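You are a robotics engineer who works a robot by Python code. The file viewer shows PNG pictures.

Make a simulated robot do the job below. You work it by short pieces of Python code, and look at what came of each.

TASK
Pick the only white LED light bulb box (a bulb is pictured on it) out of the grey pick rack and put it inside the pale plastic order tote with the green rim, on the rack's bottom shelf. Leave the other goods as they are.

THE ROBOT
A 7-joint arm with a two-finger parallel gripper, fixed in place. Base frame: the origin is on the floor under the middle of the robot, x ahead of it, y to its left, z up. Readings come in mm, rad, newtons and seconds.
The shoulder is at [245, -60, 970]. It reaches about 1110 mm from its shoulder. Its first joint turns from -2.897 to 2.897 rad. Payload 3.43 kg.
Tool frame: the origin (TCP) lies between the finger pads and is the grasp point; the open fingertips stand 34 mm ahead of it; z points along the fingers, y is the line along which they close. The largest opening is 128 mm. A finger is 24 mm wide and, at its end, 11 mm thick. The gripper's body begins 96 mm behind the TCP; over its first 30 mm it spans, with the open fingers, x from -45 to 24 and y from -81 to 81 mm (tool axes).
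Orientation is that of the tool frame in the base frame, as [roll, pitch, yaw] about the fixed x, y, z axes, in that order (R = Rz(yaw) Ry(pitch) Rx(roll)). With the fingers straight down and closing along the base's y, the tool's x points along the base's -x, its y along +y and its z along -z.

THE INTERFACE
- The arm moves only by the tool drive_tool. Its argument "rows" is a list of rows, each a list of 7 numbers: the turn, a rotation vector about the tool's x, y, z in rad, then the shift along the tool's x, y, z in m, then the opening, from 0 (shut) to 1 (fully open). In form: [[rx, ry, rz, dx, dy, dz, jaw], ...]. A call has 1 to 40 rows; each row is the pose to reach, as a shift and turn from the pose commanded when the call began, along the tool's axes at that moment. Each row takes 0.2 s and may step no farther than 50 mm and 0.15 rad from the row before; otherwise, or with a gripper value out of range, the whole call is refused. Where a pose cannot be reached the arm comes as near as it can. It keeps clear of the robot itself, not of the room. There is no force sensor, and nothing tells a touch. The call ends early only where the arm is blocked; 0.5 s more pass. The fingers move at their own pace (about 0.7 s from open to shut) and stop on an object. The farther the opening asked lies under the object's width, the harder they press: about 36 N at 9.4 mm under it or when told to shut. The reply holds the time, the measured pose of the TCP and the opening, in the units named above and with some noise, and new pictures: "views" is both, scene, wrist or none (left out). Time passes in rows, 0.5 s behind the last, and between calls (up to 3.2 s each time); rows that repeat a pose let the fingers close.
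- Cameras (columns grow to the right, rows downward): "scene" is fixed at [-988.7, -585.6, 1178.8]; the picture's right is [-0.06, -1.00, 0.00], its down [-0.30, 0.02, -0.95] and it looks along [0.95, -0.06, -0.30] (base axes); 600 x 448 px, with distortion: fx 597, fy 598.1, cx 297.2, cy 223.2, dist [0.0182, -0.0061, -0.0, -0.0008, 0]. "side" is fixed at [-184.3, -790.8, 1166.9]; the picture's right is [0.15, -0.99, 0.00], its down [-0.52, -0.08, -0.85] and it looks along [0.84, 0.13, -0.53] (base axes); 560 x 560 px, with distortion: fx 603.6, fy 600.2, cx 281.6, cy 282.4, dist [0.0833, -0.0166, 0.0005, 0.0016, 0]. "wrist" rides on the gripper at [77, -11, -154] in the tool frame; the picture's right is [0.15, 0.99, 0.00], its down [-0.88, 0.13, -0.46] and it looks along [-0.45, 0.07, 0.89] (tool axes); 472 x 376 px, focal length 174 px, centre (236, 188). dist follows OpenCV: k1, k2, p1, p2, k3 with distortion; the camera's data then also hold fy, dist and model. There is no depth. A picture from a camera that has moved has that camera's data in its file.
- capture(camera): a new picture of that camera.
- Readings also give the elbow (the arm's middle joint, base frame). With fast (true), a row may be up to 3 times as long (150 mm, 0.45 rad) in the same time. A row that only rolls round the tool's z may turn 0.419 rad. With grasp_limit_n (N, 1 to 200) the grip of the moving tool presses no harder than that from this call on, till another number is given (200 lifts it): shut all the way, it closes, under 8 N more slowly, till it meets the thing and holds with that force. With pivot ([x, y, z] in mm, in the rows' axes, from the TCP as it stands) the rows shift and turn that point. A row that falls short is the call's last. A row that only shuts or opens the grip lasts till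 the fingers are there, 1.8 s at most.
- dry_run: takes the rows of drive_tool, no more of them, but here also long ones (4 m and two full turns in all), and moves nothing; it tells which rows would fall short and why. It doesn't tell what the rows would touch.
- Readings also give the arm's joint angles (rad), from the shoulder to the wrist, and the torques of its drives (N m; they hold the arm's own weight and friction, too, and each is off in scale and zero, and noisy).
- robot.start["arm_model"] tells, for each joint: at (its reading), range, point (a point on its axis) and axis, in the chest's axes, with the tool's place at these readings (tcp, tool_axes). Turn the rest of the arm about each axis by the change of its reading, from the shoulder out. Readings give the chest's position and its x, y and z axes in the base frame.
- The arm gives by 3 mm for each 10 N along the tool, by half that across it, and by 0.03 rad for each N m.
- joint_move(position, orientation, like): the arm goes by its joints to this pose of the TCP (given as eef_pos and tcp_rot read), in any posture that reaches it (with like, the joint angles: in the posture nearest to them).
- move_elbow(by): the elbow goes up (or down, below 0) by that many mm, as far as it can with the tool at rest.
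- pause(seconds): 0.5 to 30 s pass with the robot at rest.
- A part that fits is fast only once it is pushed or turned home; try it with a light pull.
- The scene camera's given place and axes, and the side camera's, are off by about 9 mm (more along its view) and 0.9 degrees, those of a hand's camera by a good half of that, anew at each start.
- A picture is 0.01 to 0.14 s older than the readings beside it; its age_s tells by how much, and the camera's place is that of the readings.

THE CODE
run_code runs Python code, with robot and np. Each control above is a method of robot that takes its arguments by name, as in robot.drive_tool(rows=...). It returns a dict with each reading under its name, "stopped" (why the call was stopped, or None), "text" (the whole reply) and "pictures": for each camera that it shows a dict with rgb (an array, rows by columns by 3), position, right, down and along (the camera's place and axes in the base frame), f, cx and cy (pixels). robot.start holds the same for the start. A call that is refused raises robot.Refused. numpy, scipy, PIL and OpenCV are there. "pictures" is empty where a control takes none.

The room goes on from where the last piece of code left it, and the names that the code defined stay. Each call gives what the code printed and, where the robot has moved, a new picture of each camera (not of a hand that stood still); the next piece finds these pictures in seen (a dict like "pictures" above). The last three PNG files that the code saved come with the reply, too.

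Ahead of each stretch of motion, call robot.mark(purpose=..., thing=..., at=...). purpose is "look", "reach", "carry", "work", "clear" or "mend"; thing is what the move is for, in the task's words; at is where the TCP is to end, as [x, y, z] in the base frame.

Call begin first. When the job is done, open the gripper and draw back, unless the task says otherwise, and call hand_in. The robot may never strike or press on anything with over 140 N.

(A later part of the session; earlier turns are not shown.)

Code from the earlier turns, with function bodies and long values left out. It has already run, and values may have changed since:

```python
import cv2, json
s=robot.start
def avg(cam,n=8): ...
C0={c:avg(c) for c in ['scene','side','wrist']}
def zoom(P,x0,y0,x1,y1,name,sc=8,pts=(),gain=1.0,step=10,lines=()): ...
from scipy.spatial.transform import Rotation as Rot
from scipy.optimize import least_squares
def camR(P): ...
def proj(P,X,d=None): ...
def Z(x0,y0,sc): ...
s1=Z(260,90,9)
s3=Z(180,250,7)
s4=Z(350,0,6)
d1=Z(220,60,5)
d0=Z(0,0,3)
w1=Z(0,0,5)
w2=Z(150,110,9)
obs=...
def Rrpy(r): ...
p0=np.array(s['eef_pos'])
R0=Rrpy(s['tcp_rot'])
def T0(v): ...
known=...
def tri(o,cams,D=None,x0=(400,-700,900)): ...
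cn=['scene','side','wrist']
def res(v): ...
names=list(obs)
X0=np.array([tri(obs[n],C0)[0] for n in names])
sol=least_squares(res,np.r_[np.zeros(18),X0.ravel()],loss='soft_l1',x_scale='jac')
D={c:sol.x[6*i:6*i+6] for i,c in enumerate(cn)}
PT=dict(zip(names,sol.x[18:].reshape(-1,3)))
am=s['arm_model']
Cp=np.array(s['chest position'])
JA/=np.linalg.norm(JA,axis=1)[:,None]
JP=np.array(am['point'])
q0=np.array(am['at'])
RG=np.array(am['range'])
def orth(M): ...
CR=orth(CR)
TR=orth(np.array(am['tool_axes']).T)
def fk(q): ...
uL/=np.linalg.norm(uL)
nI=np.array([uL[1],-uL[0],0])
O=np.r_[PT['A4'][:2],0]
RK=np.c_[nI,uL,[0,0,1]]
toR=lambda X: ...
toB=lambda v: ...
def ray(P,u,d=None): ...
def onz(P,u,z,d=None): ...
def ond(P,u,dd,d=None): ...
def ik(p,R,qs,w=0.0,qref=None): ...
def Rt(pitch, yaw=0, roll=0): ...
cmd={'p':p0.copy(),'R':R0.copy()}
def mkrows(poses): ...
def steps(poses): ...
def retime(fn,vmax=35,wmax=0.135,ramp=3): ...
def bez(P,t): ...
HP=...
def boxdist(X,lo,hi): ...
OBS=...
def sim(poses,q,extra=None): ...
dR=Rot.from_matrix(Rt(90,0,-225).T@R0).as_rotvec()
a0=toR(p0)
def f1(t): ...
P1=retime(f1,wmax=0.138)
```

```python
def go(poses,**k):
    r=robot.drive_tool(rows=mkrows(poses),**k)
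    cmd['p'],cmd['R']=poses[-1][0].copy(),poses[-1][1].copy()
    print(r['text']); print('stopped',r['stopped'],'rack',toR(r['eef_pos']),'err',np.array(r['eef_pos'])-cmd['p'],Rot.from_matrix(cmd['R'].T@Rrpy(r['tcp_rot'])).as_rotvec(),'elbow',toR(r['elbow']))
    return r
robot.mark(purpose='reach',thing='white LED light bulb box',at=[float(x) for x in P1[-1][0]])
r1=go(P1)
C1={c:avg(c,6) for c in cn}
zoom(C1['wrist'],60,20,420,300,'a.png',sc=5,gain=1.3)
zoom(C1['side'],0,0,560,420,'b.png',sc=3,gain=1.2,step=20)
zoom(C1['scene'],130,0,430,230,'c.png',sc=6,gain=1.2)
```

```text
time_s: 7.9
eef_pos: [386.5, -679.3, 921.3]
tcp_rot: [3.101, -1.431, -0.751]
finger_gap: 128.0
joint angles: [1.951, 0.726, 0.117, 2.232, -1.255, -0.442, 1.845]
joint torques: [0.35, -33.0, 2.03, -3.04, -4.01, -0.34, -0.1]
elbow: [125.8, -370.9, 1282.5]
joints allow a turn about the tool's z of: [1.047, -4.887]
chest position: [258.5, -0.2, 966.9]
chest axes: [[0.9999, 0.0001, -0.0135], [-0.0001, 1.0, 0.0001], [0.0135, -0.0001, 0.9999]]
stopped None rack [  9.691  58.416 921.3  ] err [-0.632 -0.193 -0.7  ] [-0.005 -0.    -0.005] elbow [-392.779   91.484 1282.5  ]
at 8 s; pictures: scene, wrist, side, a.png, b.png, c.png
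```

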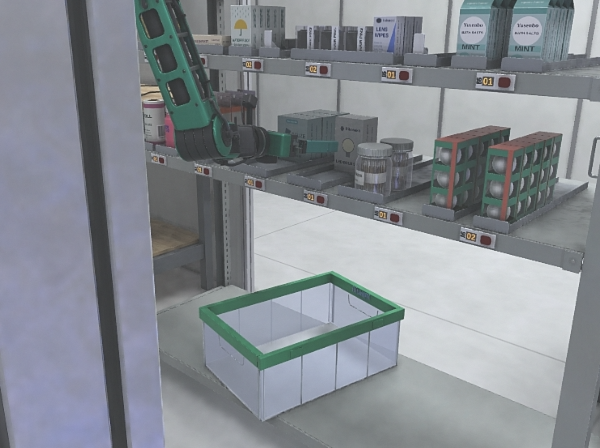

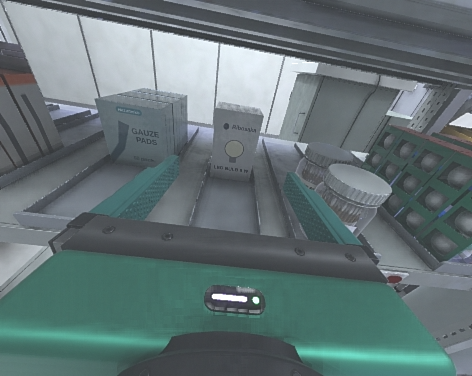

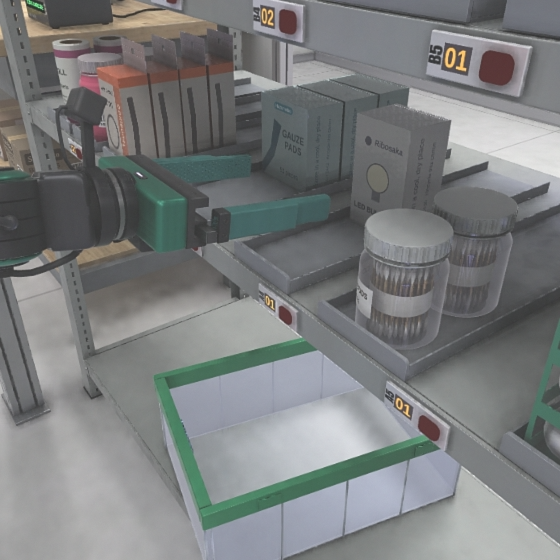

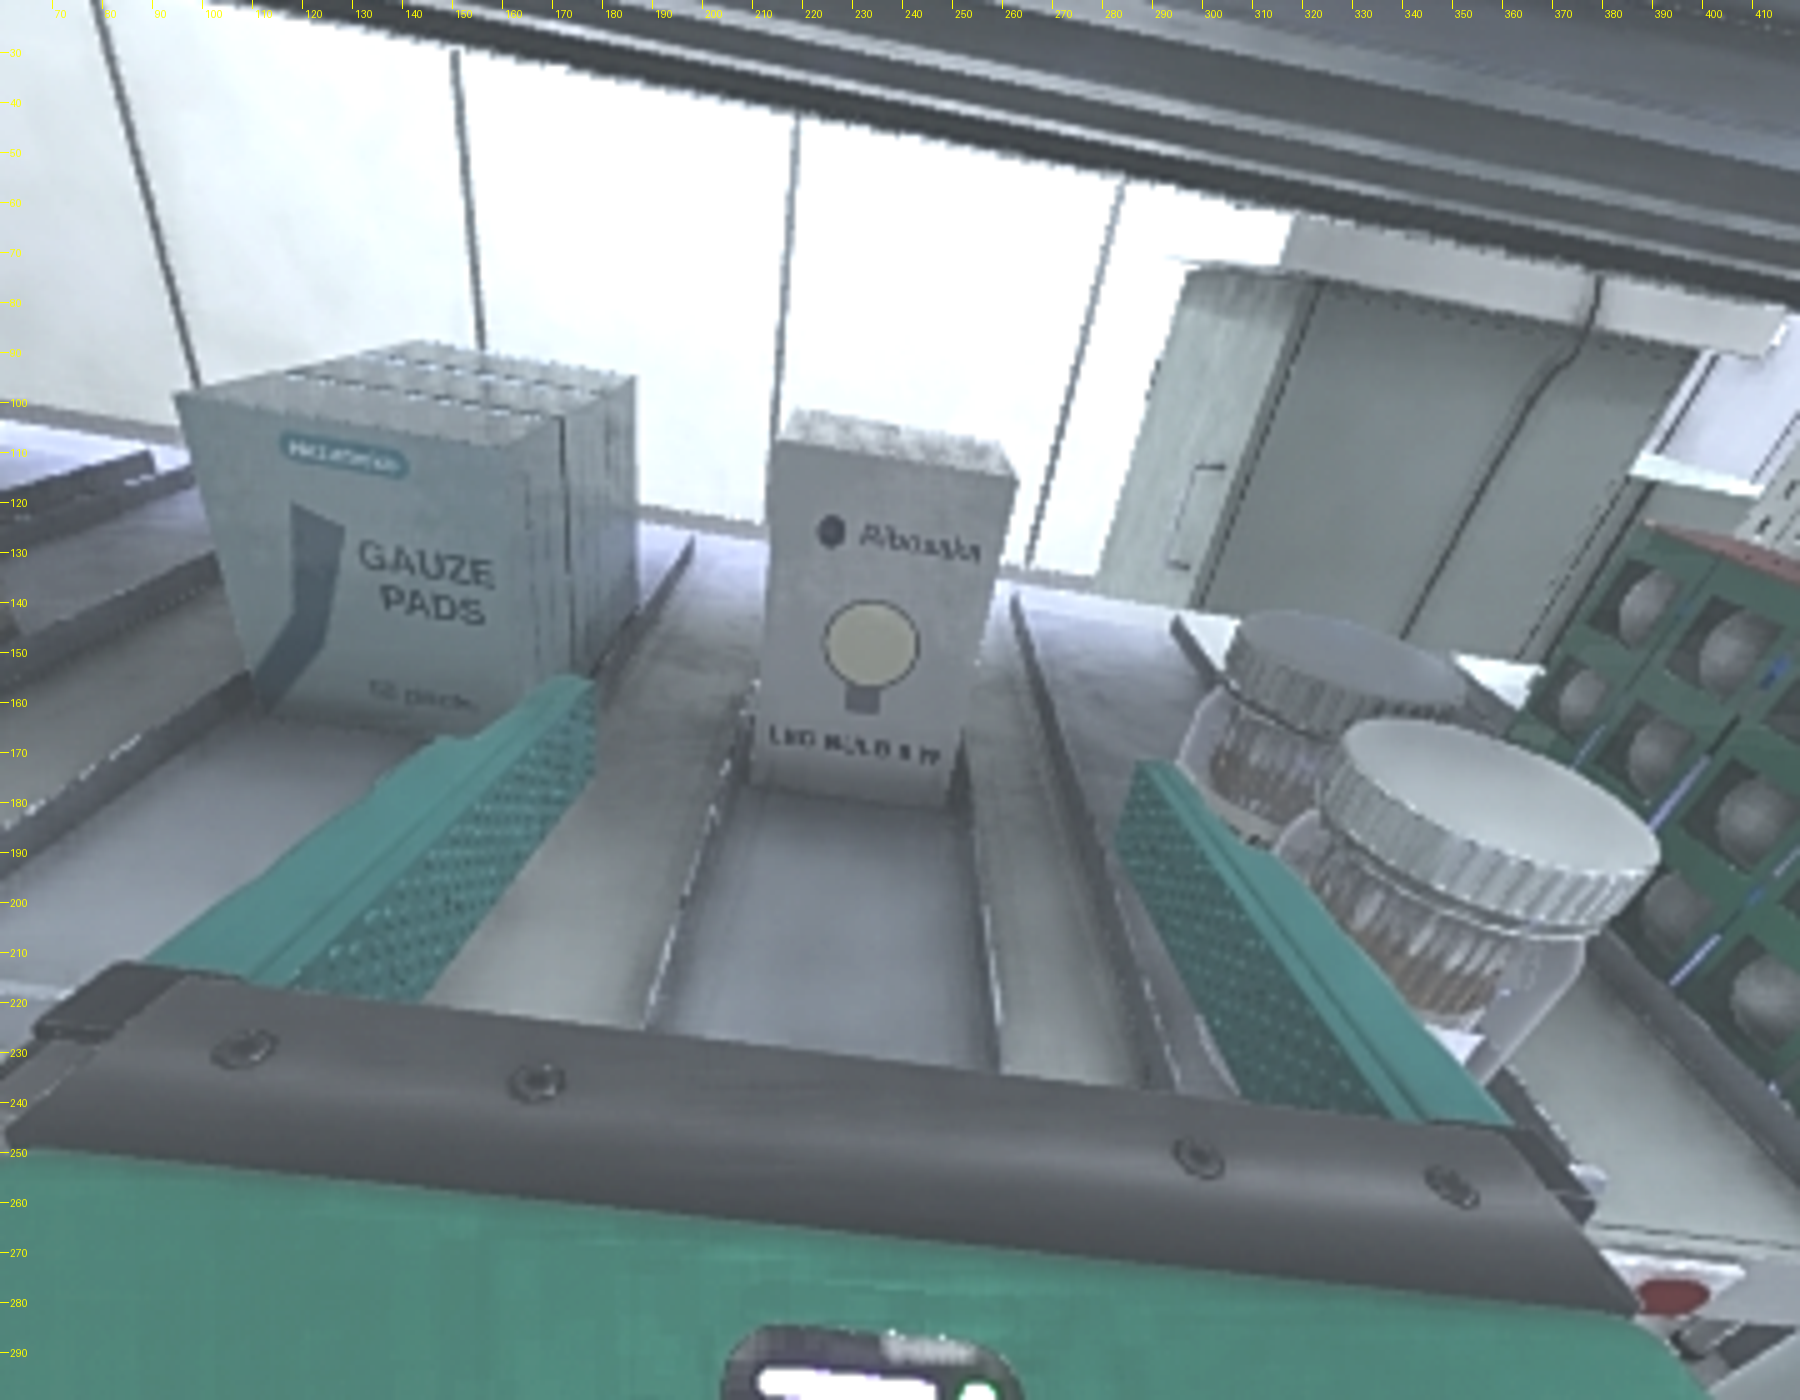

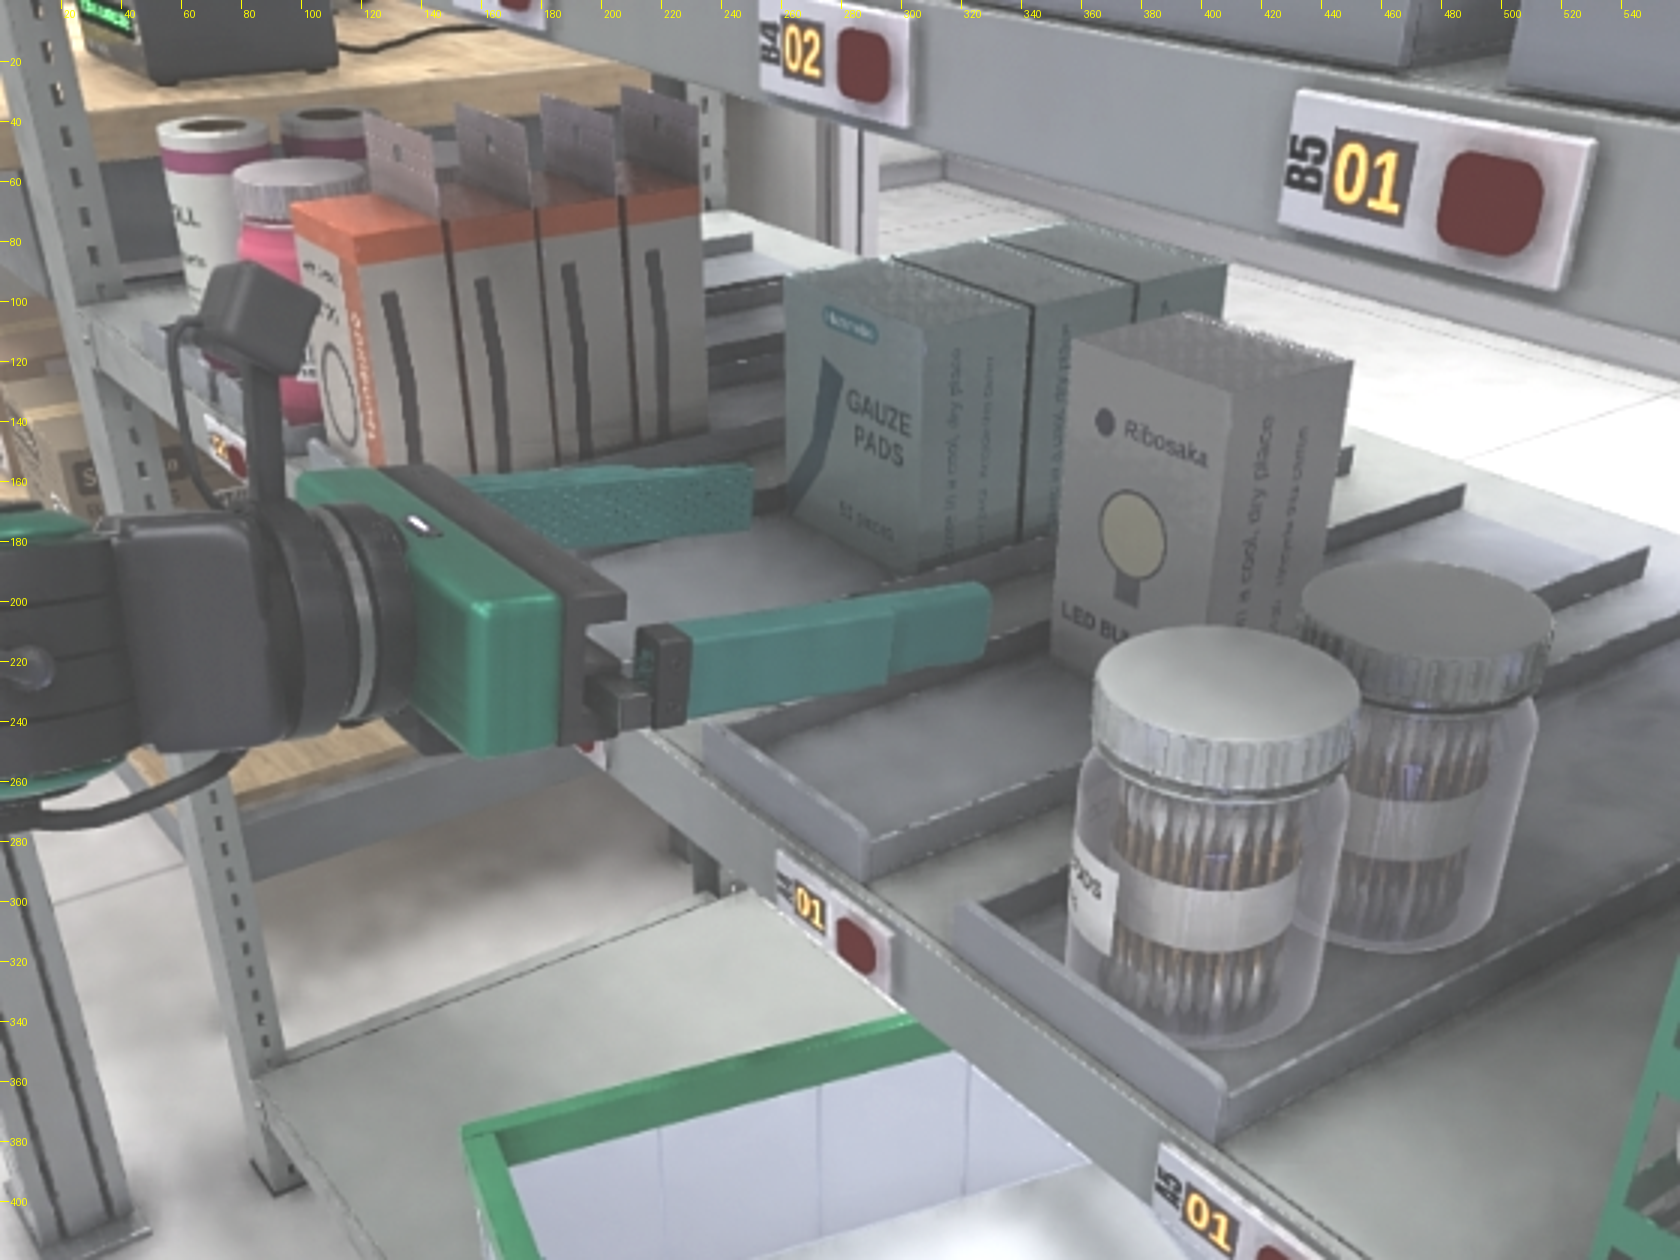

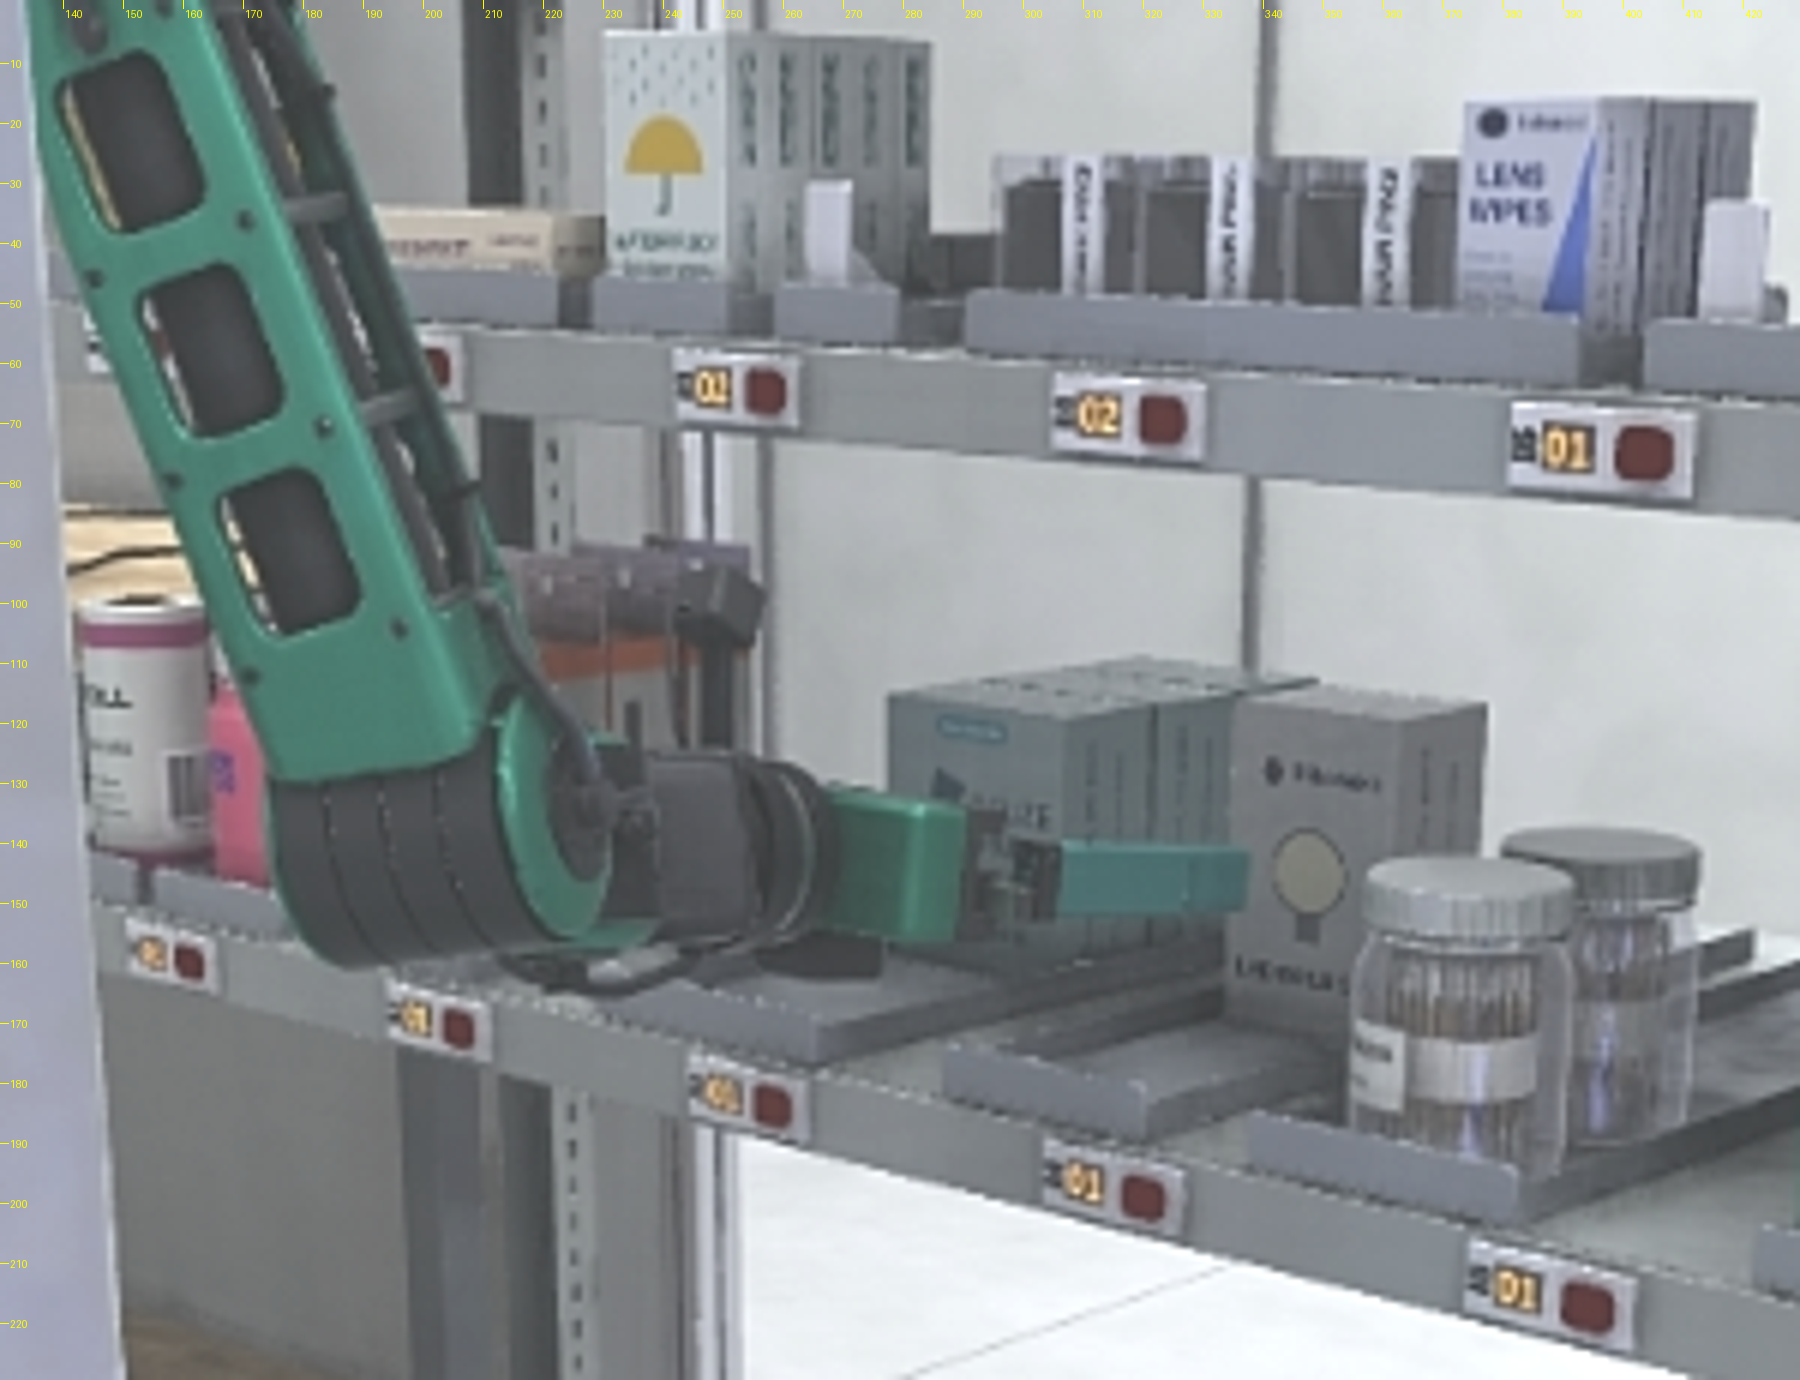

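```python
wa=Z(60,20,5); sa=Z(130,0,6); da=Z(0,0,3)
CAM={'scene':C0['scene'],'side':C0['side'],'wrist':C0['wrist'],'w1':C1['wrist']}
DK={'scene':'scene','side':'side','wrist':'wrist','w1':'wrist'}
for n,u in dict(FLt=wa(768,440),FRt=wa(1019,480),BLt=wa(795,410),BRt=wa(1006,443),FLb=wa(752,787),logo=wa(831,531),bulb=wa(871,644),gFLt=wa(175,393),gFRt=wa(518,449),gBRt=wa(636,376),A5=wa(1673,1296)).items():
    obs[n]['w1']=u; print(n,np.round(proj(CAM['w1'],PT[n],D['wrist'])[0]-u,1))
p1=np.array(r1['eef_pos']); R1=Rrpy(r1['tcp_rot'])
T1=lambda v:p1+R1@np.array(v,float)
kn2=[(T1([10.5,-64,34]),dict(side=da(753,468))),(T1([-10.5,-64,34]),dict(side=da(752,527))),(T1([10.5,75,33]),dict(scene=sa(1250,850),side=da(991,597))),(T1([-10.5,75,33]),dict(scene=sa(1247,908),side=da(983,657)))]
for X,o in kn2:
    for c,u in o.items(): print(c,np.round(proj(C0[c],X,D[c])[0]-u,1))
known2=known+kn2
def res2(v):
    D={c:v[6*i:6*i+6] for i,c in enumerate(cn)}; X=v[18:].reshape(-1,3); r=[]
    for c in cn:
        k=0.55 if c=='wrist' else 1
        r+=list(D[c][:3]/(0.0157*k/1.4))+list(D[c][3:]/(np.array([5,5,9])*k))
    for n,x in zip(names,X):
        for c,u in obs[n].items(): r+=list((proj(CAM[c],x,D[DK[c]])[0]-u)/0.6)
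    for x,o in known2:
        for c,u in o.items(): r+=list((proj(CAM[c],x,D[DK[c]])[0]-u)/1.0)
    I={n:x for n,x in zip(names,X)}
    for n in ['A1','A2','A3','A4']: r.append((I[n][2]-I['A5'][2])/0.7)
    r.append((I['B4'][2]-I['B5'][2])/0.7); r.append((I['tFL'][2]-I['tFR'][2])/1)
    return np.array(r)
sol2=least_squares(res2,sol.x,loss='soft_l1',x_scale='jac')
D={c:sol2.x[6*i:6*i+6] for i,c in enumerate(cn)}; PT=dict(zip(names,sol2.x[18:].reshape(-1,3)))
print(D,sol2.cost)
for n in names: print(n,np.round(toR(PT[n]),1),[np.round(proj(CAM[c],PT[n],D[DK[c]])[0]-u,1) for c,u in obs[n].items()])
for X,o in known2:
    for c,u in o.items(): print(c,np.round(proj(C0[c],X,D[c])[0]-u,1))
tl=lambda X:(X-p1)@R1
print('cam top',tl(tri(dict(scene=sa(722,562),side=da(245,262)),C0,D)[0]))
def onl(P,u,l,d):
    t,v=ray(P,u,d); return t+v*(l-(t-O)@uL)/(v@uL)
for l in (20,59,90):
    print(l,'cable',[np.round(tl(onl(C0['side'],da(*u),l,D['side']))) for u in [(240,760),(150,812),(60,830)]],[np.round(tl(onl(C0['scene'],sa(*u),l,D['scene']))) for u in [(700,965),(600,996),(820,978)]])
```

```text
FLt [ 0.7 -1.9]
FRt [ 0.2 -1.5]
BLt [-1.5 -1.8]
BRt [-0.1 -1.2]
FLb [-0.7 -2.1]
logo [-0.7 -1.5]
bulb [-1.1 -1.5]
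gFLt [-0.3 -1.3]
gFRt [-6.1 -2.5]
gBRt [-0.1 -1. ]
A5 [-3.8 -1.6]
side [2.8 3.4]
side [1.5 1.8]
scene [1.3 0.9]
side [2.6 1.4]
scene [0.8 0.6]
side [2.  1.7]
{'scene': array([-0.011,  0.002, -0.006, -9.515, -1.363, 14.169]), 'side': array([ 0.   ,  0.001,  0.002,  1.027, -1.957,  0.964]), 'wrist': array([ 0.001,  0.   , -0.001,  2.856,  3.162, -7.506])} 28.607389117516508
FLt [183.4 103.9 957.3] [array([-0.3,  0.2]), array([ 0.1, -0. ]), array([ 0.1, -0.1])]
FRt [180.8  15.8 958.5] [array([-0.5, -0.1]), array([0.2, 0.1]), array([ 0., -0.])]
BRt [243.2  14.1 958.8] [array([0.1, 0.1]), array([-0. , -0.2]), array([0. , 0.2])]
BLt [243.1 100.7 958.2] [array([0.1, 0. ]), array([-0.,  0.]), array([-0. , -0.1])]
FLb [179.3  99.5 820.1] [array([-0. ,  0.3]), array([-0.1,  0.1]), array([ 0.1, -0.7])]
logo [180.6  78.7 930.9] [array([-0.1,  0.1]), array([ 0., -0.]), array([ 0., -0.])]
bulb [180.8  58.1 890.8] [array([0.1, 0.2]), array([-0.1,  0. ]), array([ 0. , -0.2])]
A1 [  1.6 599.8 799.5] [array([0.1, 0.2]), array([-0.1, -0.1])]
A2 [  1.7 399.5 799.5] [array([0.1, 0.1]), array([-0.1, -0.1])]
A3 [  0.2 197.7 799.5] [array([ 0. , -0.1]), array([0. , 0.1]), array([0.1, 0.1])]
A4 [ -0.4  -2.4 799.5] [array([-0.1, -0.5]), array([0.1, 0.1]), array([0.2, 0. ])]
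A5 [  -1.5 -202.5  799.5] [array([-0. , -0.6]), array([-0.1,  0.1]), array([-0.1, -0.5]), array([-0.4, -0.1])]
B4 [   0.4   -3.1 1086.7] [array([-0.2, -0.1]), array([-0.1,  0.3]), array([-0.2,  0.2])]
B5 [  -0.5 -203.4 1086.6] [array([ 0.1, -0.3]), array([-0.,  0.])]
jar1 [  55.8 -106.7  928.7] [array([-0.,  0.]), array([-0.2,  0.2]), array([-0.6,  0.3])]
jar2 [ 143.6 -106.8  928.2] [array([0.1, 0.3]), array([-0. , -0.1]), array([ 0. , -0.1])]
gFLt [183.1 304.6 939.8] [array([-0.5,  0.1]), array([-0. , -0.9]), array([0.2, 0.6])]
gFRt [175.2 187.5 943.4] [array([ 0.8, -0.5]), array([-0.1,  0.8]), array([-0.2, -0.4])]
gBRt [366.7 194.5 939. ] [array([-0.1,  0.1]), array([ 0. , -0.4]), array([0.1, 0.8])]
lip4R [  8.3   3.5 839.9] [array([0.1, 0.1]), array([-0.1, -0. ])]
lip4L [ 12.1 112.  836.4] [array([0.1, 0.1]), array([-0. , -0.1])]
lip4Rb [  7.4   4.3 819.1] [array([-0.3, -0.2]), array([0.1, 0.1])]
lip5R [  10.6 -161.8  837.6] [array([-0.4,  0.5]), array([-0.1, -0. ]), array([-0.7,  0.1])]
lip5L [  8.8 -47.  837.8] [array([0.5, 0.5]), array([ 0.1, -0.4]), array([ 1.2, -0.4])]
tFL [ 36.7 503.3 344.8] [array([ 0.1, -0.3]), array([-0.1,  0.1]), array([0.2, 0. ])]
tFR [-48.8 151.1 344.9] [array([ 0., -0.]), array([0. , 0.2]), array([0.1, 0.8])]
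tFLi [ 50.3 479.2 349.2] [array([-0. , -0.3]), array([0.1, 0.4]), array([0.4, 0.4])]
tFRi [-24.8 163.6 343. ] [array([-0.1,  0.1]), array([ 0.1, -0.2]), array([ 0. , -0.4])]
tBRb [453.9  36.8 141.9] [array([0.2, 0. ]), array([-0.1, -0. ])]
tr2 [209.7  95.7 146.7] [array([-0.1, -0. ]), array([0.1, 0. ])]
tr3 [330.9  65.8 145.8] [array([-0.1, -0. ]), array([0., 0.])]
tr1t [ 84.1 120.5 306.8] [array([0.1, 0. ]), array([-0., -0.])]
tr2t [205.8  92.7 304.2] [array([-0.1, -0. ]), array([0., 0.])]
tr3t [325.1  61.6 306.1] [array([0.4, 0.1]), array([-0.2, -0.1])]
oFLt [ 18.  489.7 959.2] [array([-0.1, -0.4]), array([0. , 0.2])]
oFRt [ 16.8 412.8 959.9] [array([0.1, 0.3]), array([-0. , -0.1])]
roll [ 53.1 692.9 961.1] [array([0. , 0.1]), array([-0., -0.])]
scene [-0.1 -0.7]
scene [-0.3 -0.5]
side [ 1.3 -0.3]
wrist [-0.2  0.8]
side [-1.3 -0.8]
wrist [1.3 2.3]
side [-0.3 -0.6]
wrist [ 0.2 -1.2]
wrist [ 0.9 -0.5]
side [1.4 2.2]
side [0.2 0.5]
scene [0.4 0.3]
side [ 0.8 -0.4]
scene [-0.1 -0.1]
side [ 0.3 -0.2]
cam top [  98.503   -8.43  -174.581]
20 cable [array([ -22.,   39., -199.]), array([ -33.,   39., -223.]), array([ -33.,   39., -246.])] [array([ -33.,   39., -217.]), array([ -42.,   39., -261.]), array([ -39.,   39., -158.])]
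59 cable [array([ -41.,    0., -186.]), array([ -53.,    0., -212.]), array([ -54.,    0., -237.])] [array([ -39.,    0., -178.]), array([ -49.,    0., -224.]), array([ -45.,   -0., -117.])]
90 cable [array([ -56.,  -31., -175.]), array([ -69.,  -31., -203.]), array([ -70.,  -31., -229.])] [array([ -44.,  -31., -148.]), array([ -54.,  -31., -196.]), array([-50., -31., -85.])]
at 8 s; pictures: none, as the robot has not moved
```

```python
def f2(t):
    k=min(1,t/0.7); k=k*k*(3-2*k)
    return toB([10+190*t,59-1*k,922-8*k]),Rt(8*(1-k)),1.0
P2=retime(f2,vmax=26); print(len(P2),steps(P2).max(0))
q2=sim(P2,np.array(r1['joint angles']))
P2=P2+[P2[-1],(P2[-1][0],P2[-1][1],0.0)]
dr=robot.dry_run(rows=mkrows(P2))['text']; print(dr)
if 'every row is in reach' in dr:
    robot.mark(purpose='reach',thing='white LED light bulb box',at=[float(x) for x in P2[-1][0]])
    r2=go(P2,grasp_limit_n=16)
    C2={c:avg(c,4) for c in cn}
    zoom(C2['wrist'],60,20,420,300,'a.png',sc=4,gain=1.3)
    zoom(C2['side'],100,0,560,420,'b.png',sc=3,gain=1.2,step=20)
    zoom(C2['scene'],180,30,430,230,'c.png',sc=6,gain=1.2)
```

```text
11 [23.787  0.037]
[ 14.  59. 922.] [ 1.92  0.73  0.13  2.23 -1.23 -0.47  1.86] 0.0 elb [-382.   94. 1282.] {'up': 108, 'mid': 63, 'jar': 43, 'gauze': 138} arm 260
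[ 26.  59. 922.] [ 1.9   0.74  0.13  2.2  -1.21 -0.49  1.88] 0.0 elb [-375.   95. 1279.] {'up': 97, 'mid': 63, 'jar': 43, 'gauze': 127} arm 250
[ 46.  59. 921.] [ 1.88  0.76  0.15  2.16 -1.2  -0.52  1.89] 0.0 elb [-363.   93. 1271.] {'up': 81, 'mid': 63, 'jar': 43, 'gauze': 110} arm 230
[ 69.  59. 919.] [ 1.85  0.81  0.17  2.11 -1.2  -0.55  1.9 ] 0.0 elb [-349.   87. 1257.] {'up': 66, 'mid': 50, 'jar': 43, 'gauze': 91} arm 205
[ 93.  58. 917.] [ 1.83  0.85  0.19  2.05 -1.2  -0.59  1.9 ] 0.0 elb [-335.   81. 1241.] {'up': 55, 'mid': 34, 'jar': 40, 'gauze': 75} arm 179
[117.  58. 915.] [ 1.8   0.89  0.21  1.99 -1.19 -0.61  1.91] 0.0 elb [-321.   78. 1227.] {'up': 49, 'mid': 29, 'jar': 37, 'gauze': 63} arm 154
[141.  58. 914.] [ 1.77  0.91  0.22  1.93 -1.15 -0.63  1.95] 0.0 elb [-309.   80. 1219.] {'up': 49, 'mid': 27, 'jar': 37, 'gauze': 58} arm 132
[164.  58. 914.] [ 1.74  0.92  0.23  1.88 -1.1  -0.64  2.02] 0.0 elb [-297.   85. 1214.] {'up': 49, 'mid': 27, 'jar': 37, 'gauze': 58} arm 113
[184.  58. 914.] [ 1.72  0.93  0.24  1.83 -1.05 -0.64  2.07] 0.0 elb [-288.   89. 1210.] {'up': 49, 'mid': 22, 'jar': 37, 'gauze': 58} arm 98
[196.  58. 914.] [ 1.7   0.94  0.25  1.8  -1.02 -0.64  2.1 ] 0.0 elb [-282.   91. 1208.] {'up': 49, 'mid': 22, 'jar': 37, 'gauze': 58} arm 91
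[200.  58. 914.] [ 1.7   0.94  0.25  1.79 -1.01 -0.64  2.11] 0.0 elb [-281.   92. 1207.] {'up': 49, 'mid': 22, 'jar': 37, 'gauze': 58} arm 88
every row is in reach
time_s: 13.2
eef_pos: [519.0, -812.6, 913.6]
tcp_rot: [-2.597, -1.568, -1.334]
finger_gap: 83.4
joint angles: [1.714, 0.927, 0.234, 1.796, -1.038, -0.632, 2.112]
joint torques: [-0.05, -40.77, 3.58, -4.52, -3.86, -0.75, -0.15]
elbow: [200.2, -445.9, 1213.6]
joints allow a turn about the tool's z of: [1.047, -5.411]
chest position: [258.6, -0.2, 966.9]
chest axes: [[0.9999, 0.0001, -0.0137], [-0.0001, 1.0, 0.0002], [0.0137, -0.0002, 0.9999]]
stopped None rack [197.64   58.159 913.6  ] err [-1.553  1.784 -0.4  ] [-0.002 -0.002  0.001] elbow [-287.136   91.233 1213.6  ]
at 13 s; pictures: scene, wrist, side, a.png, b.png, c.png
```

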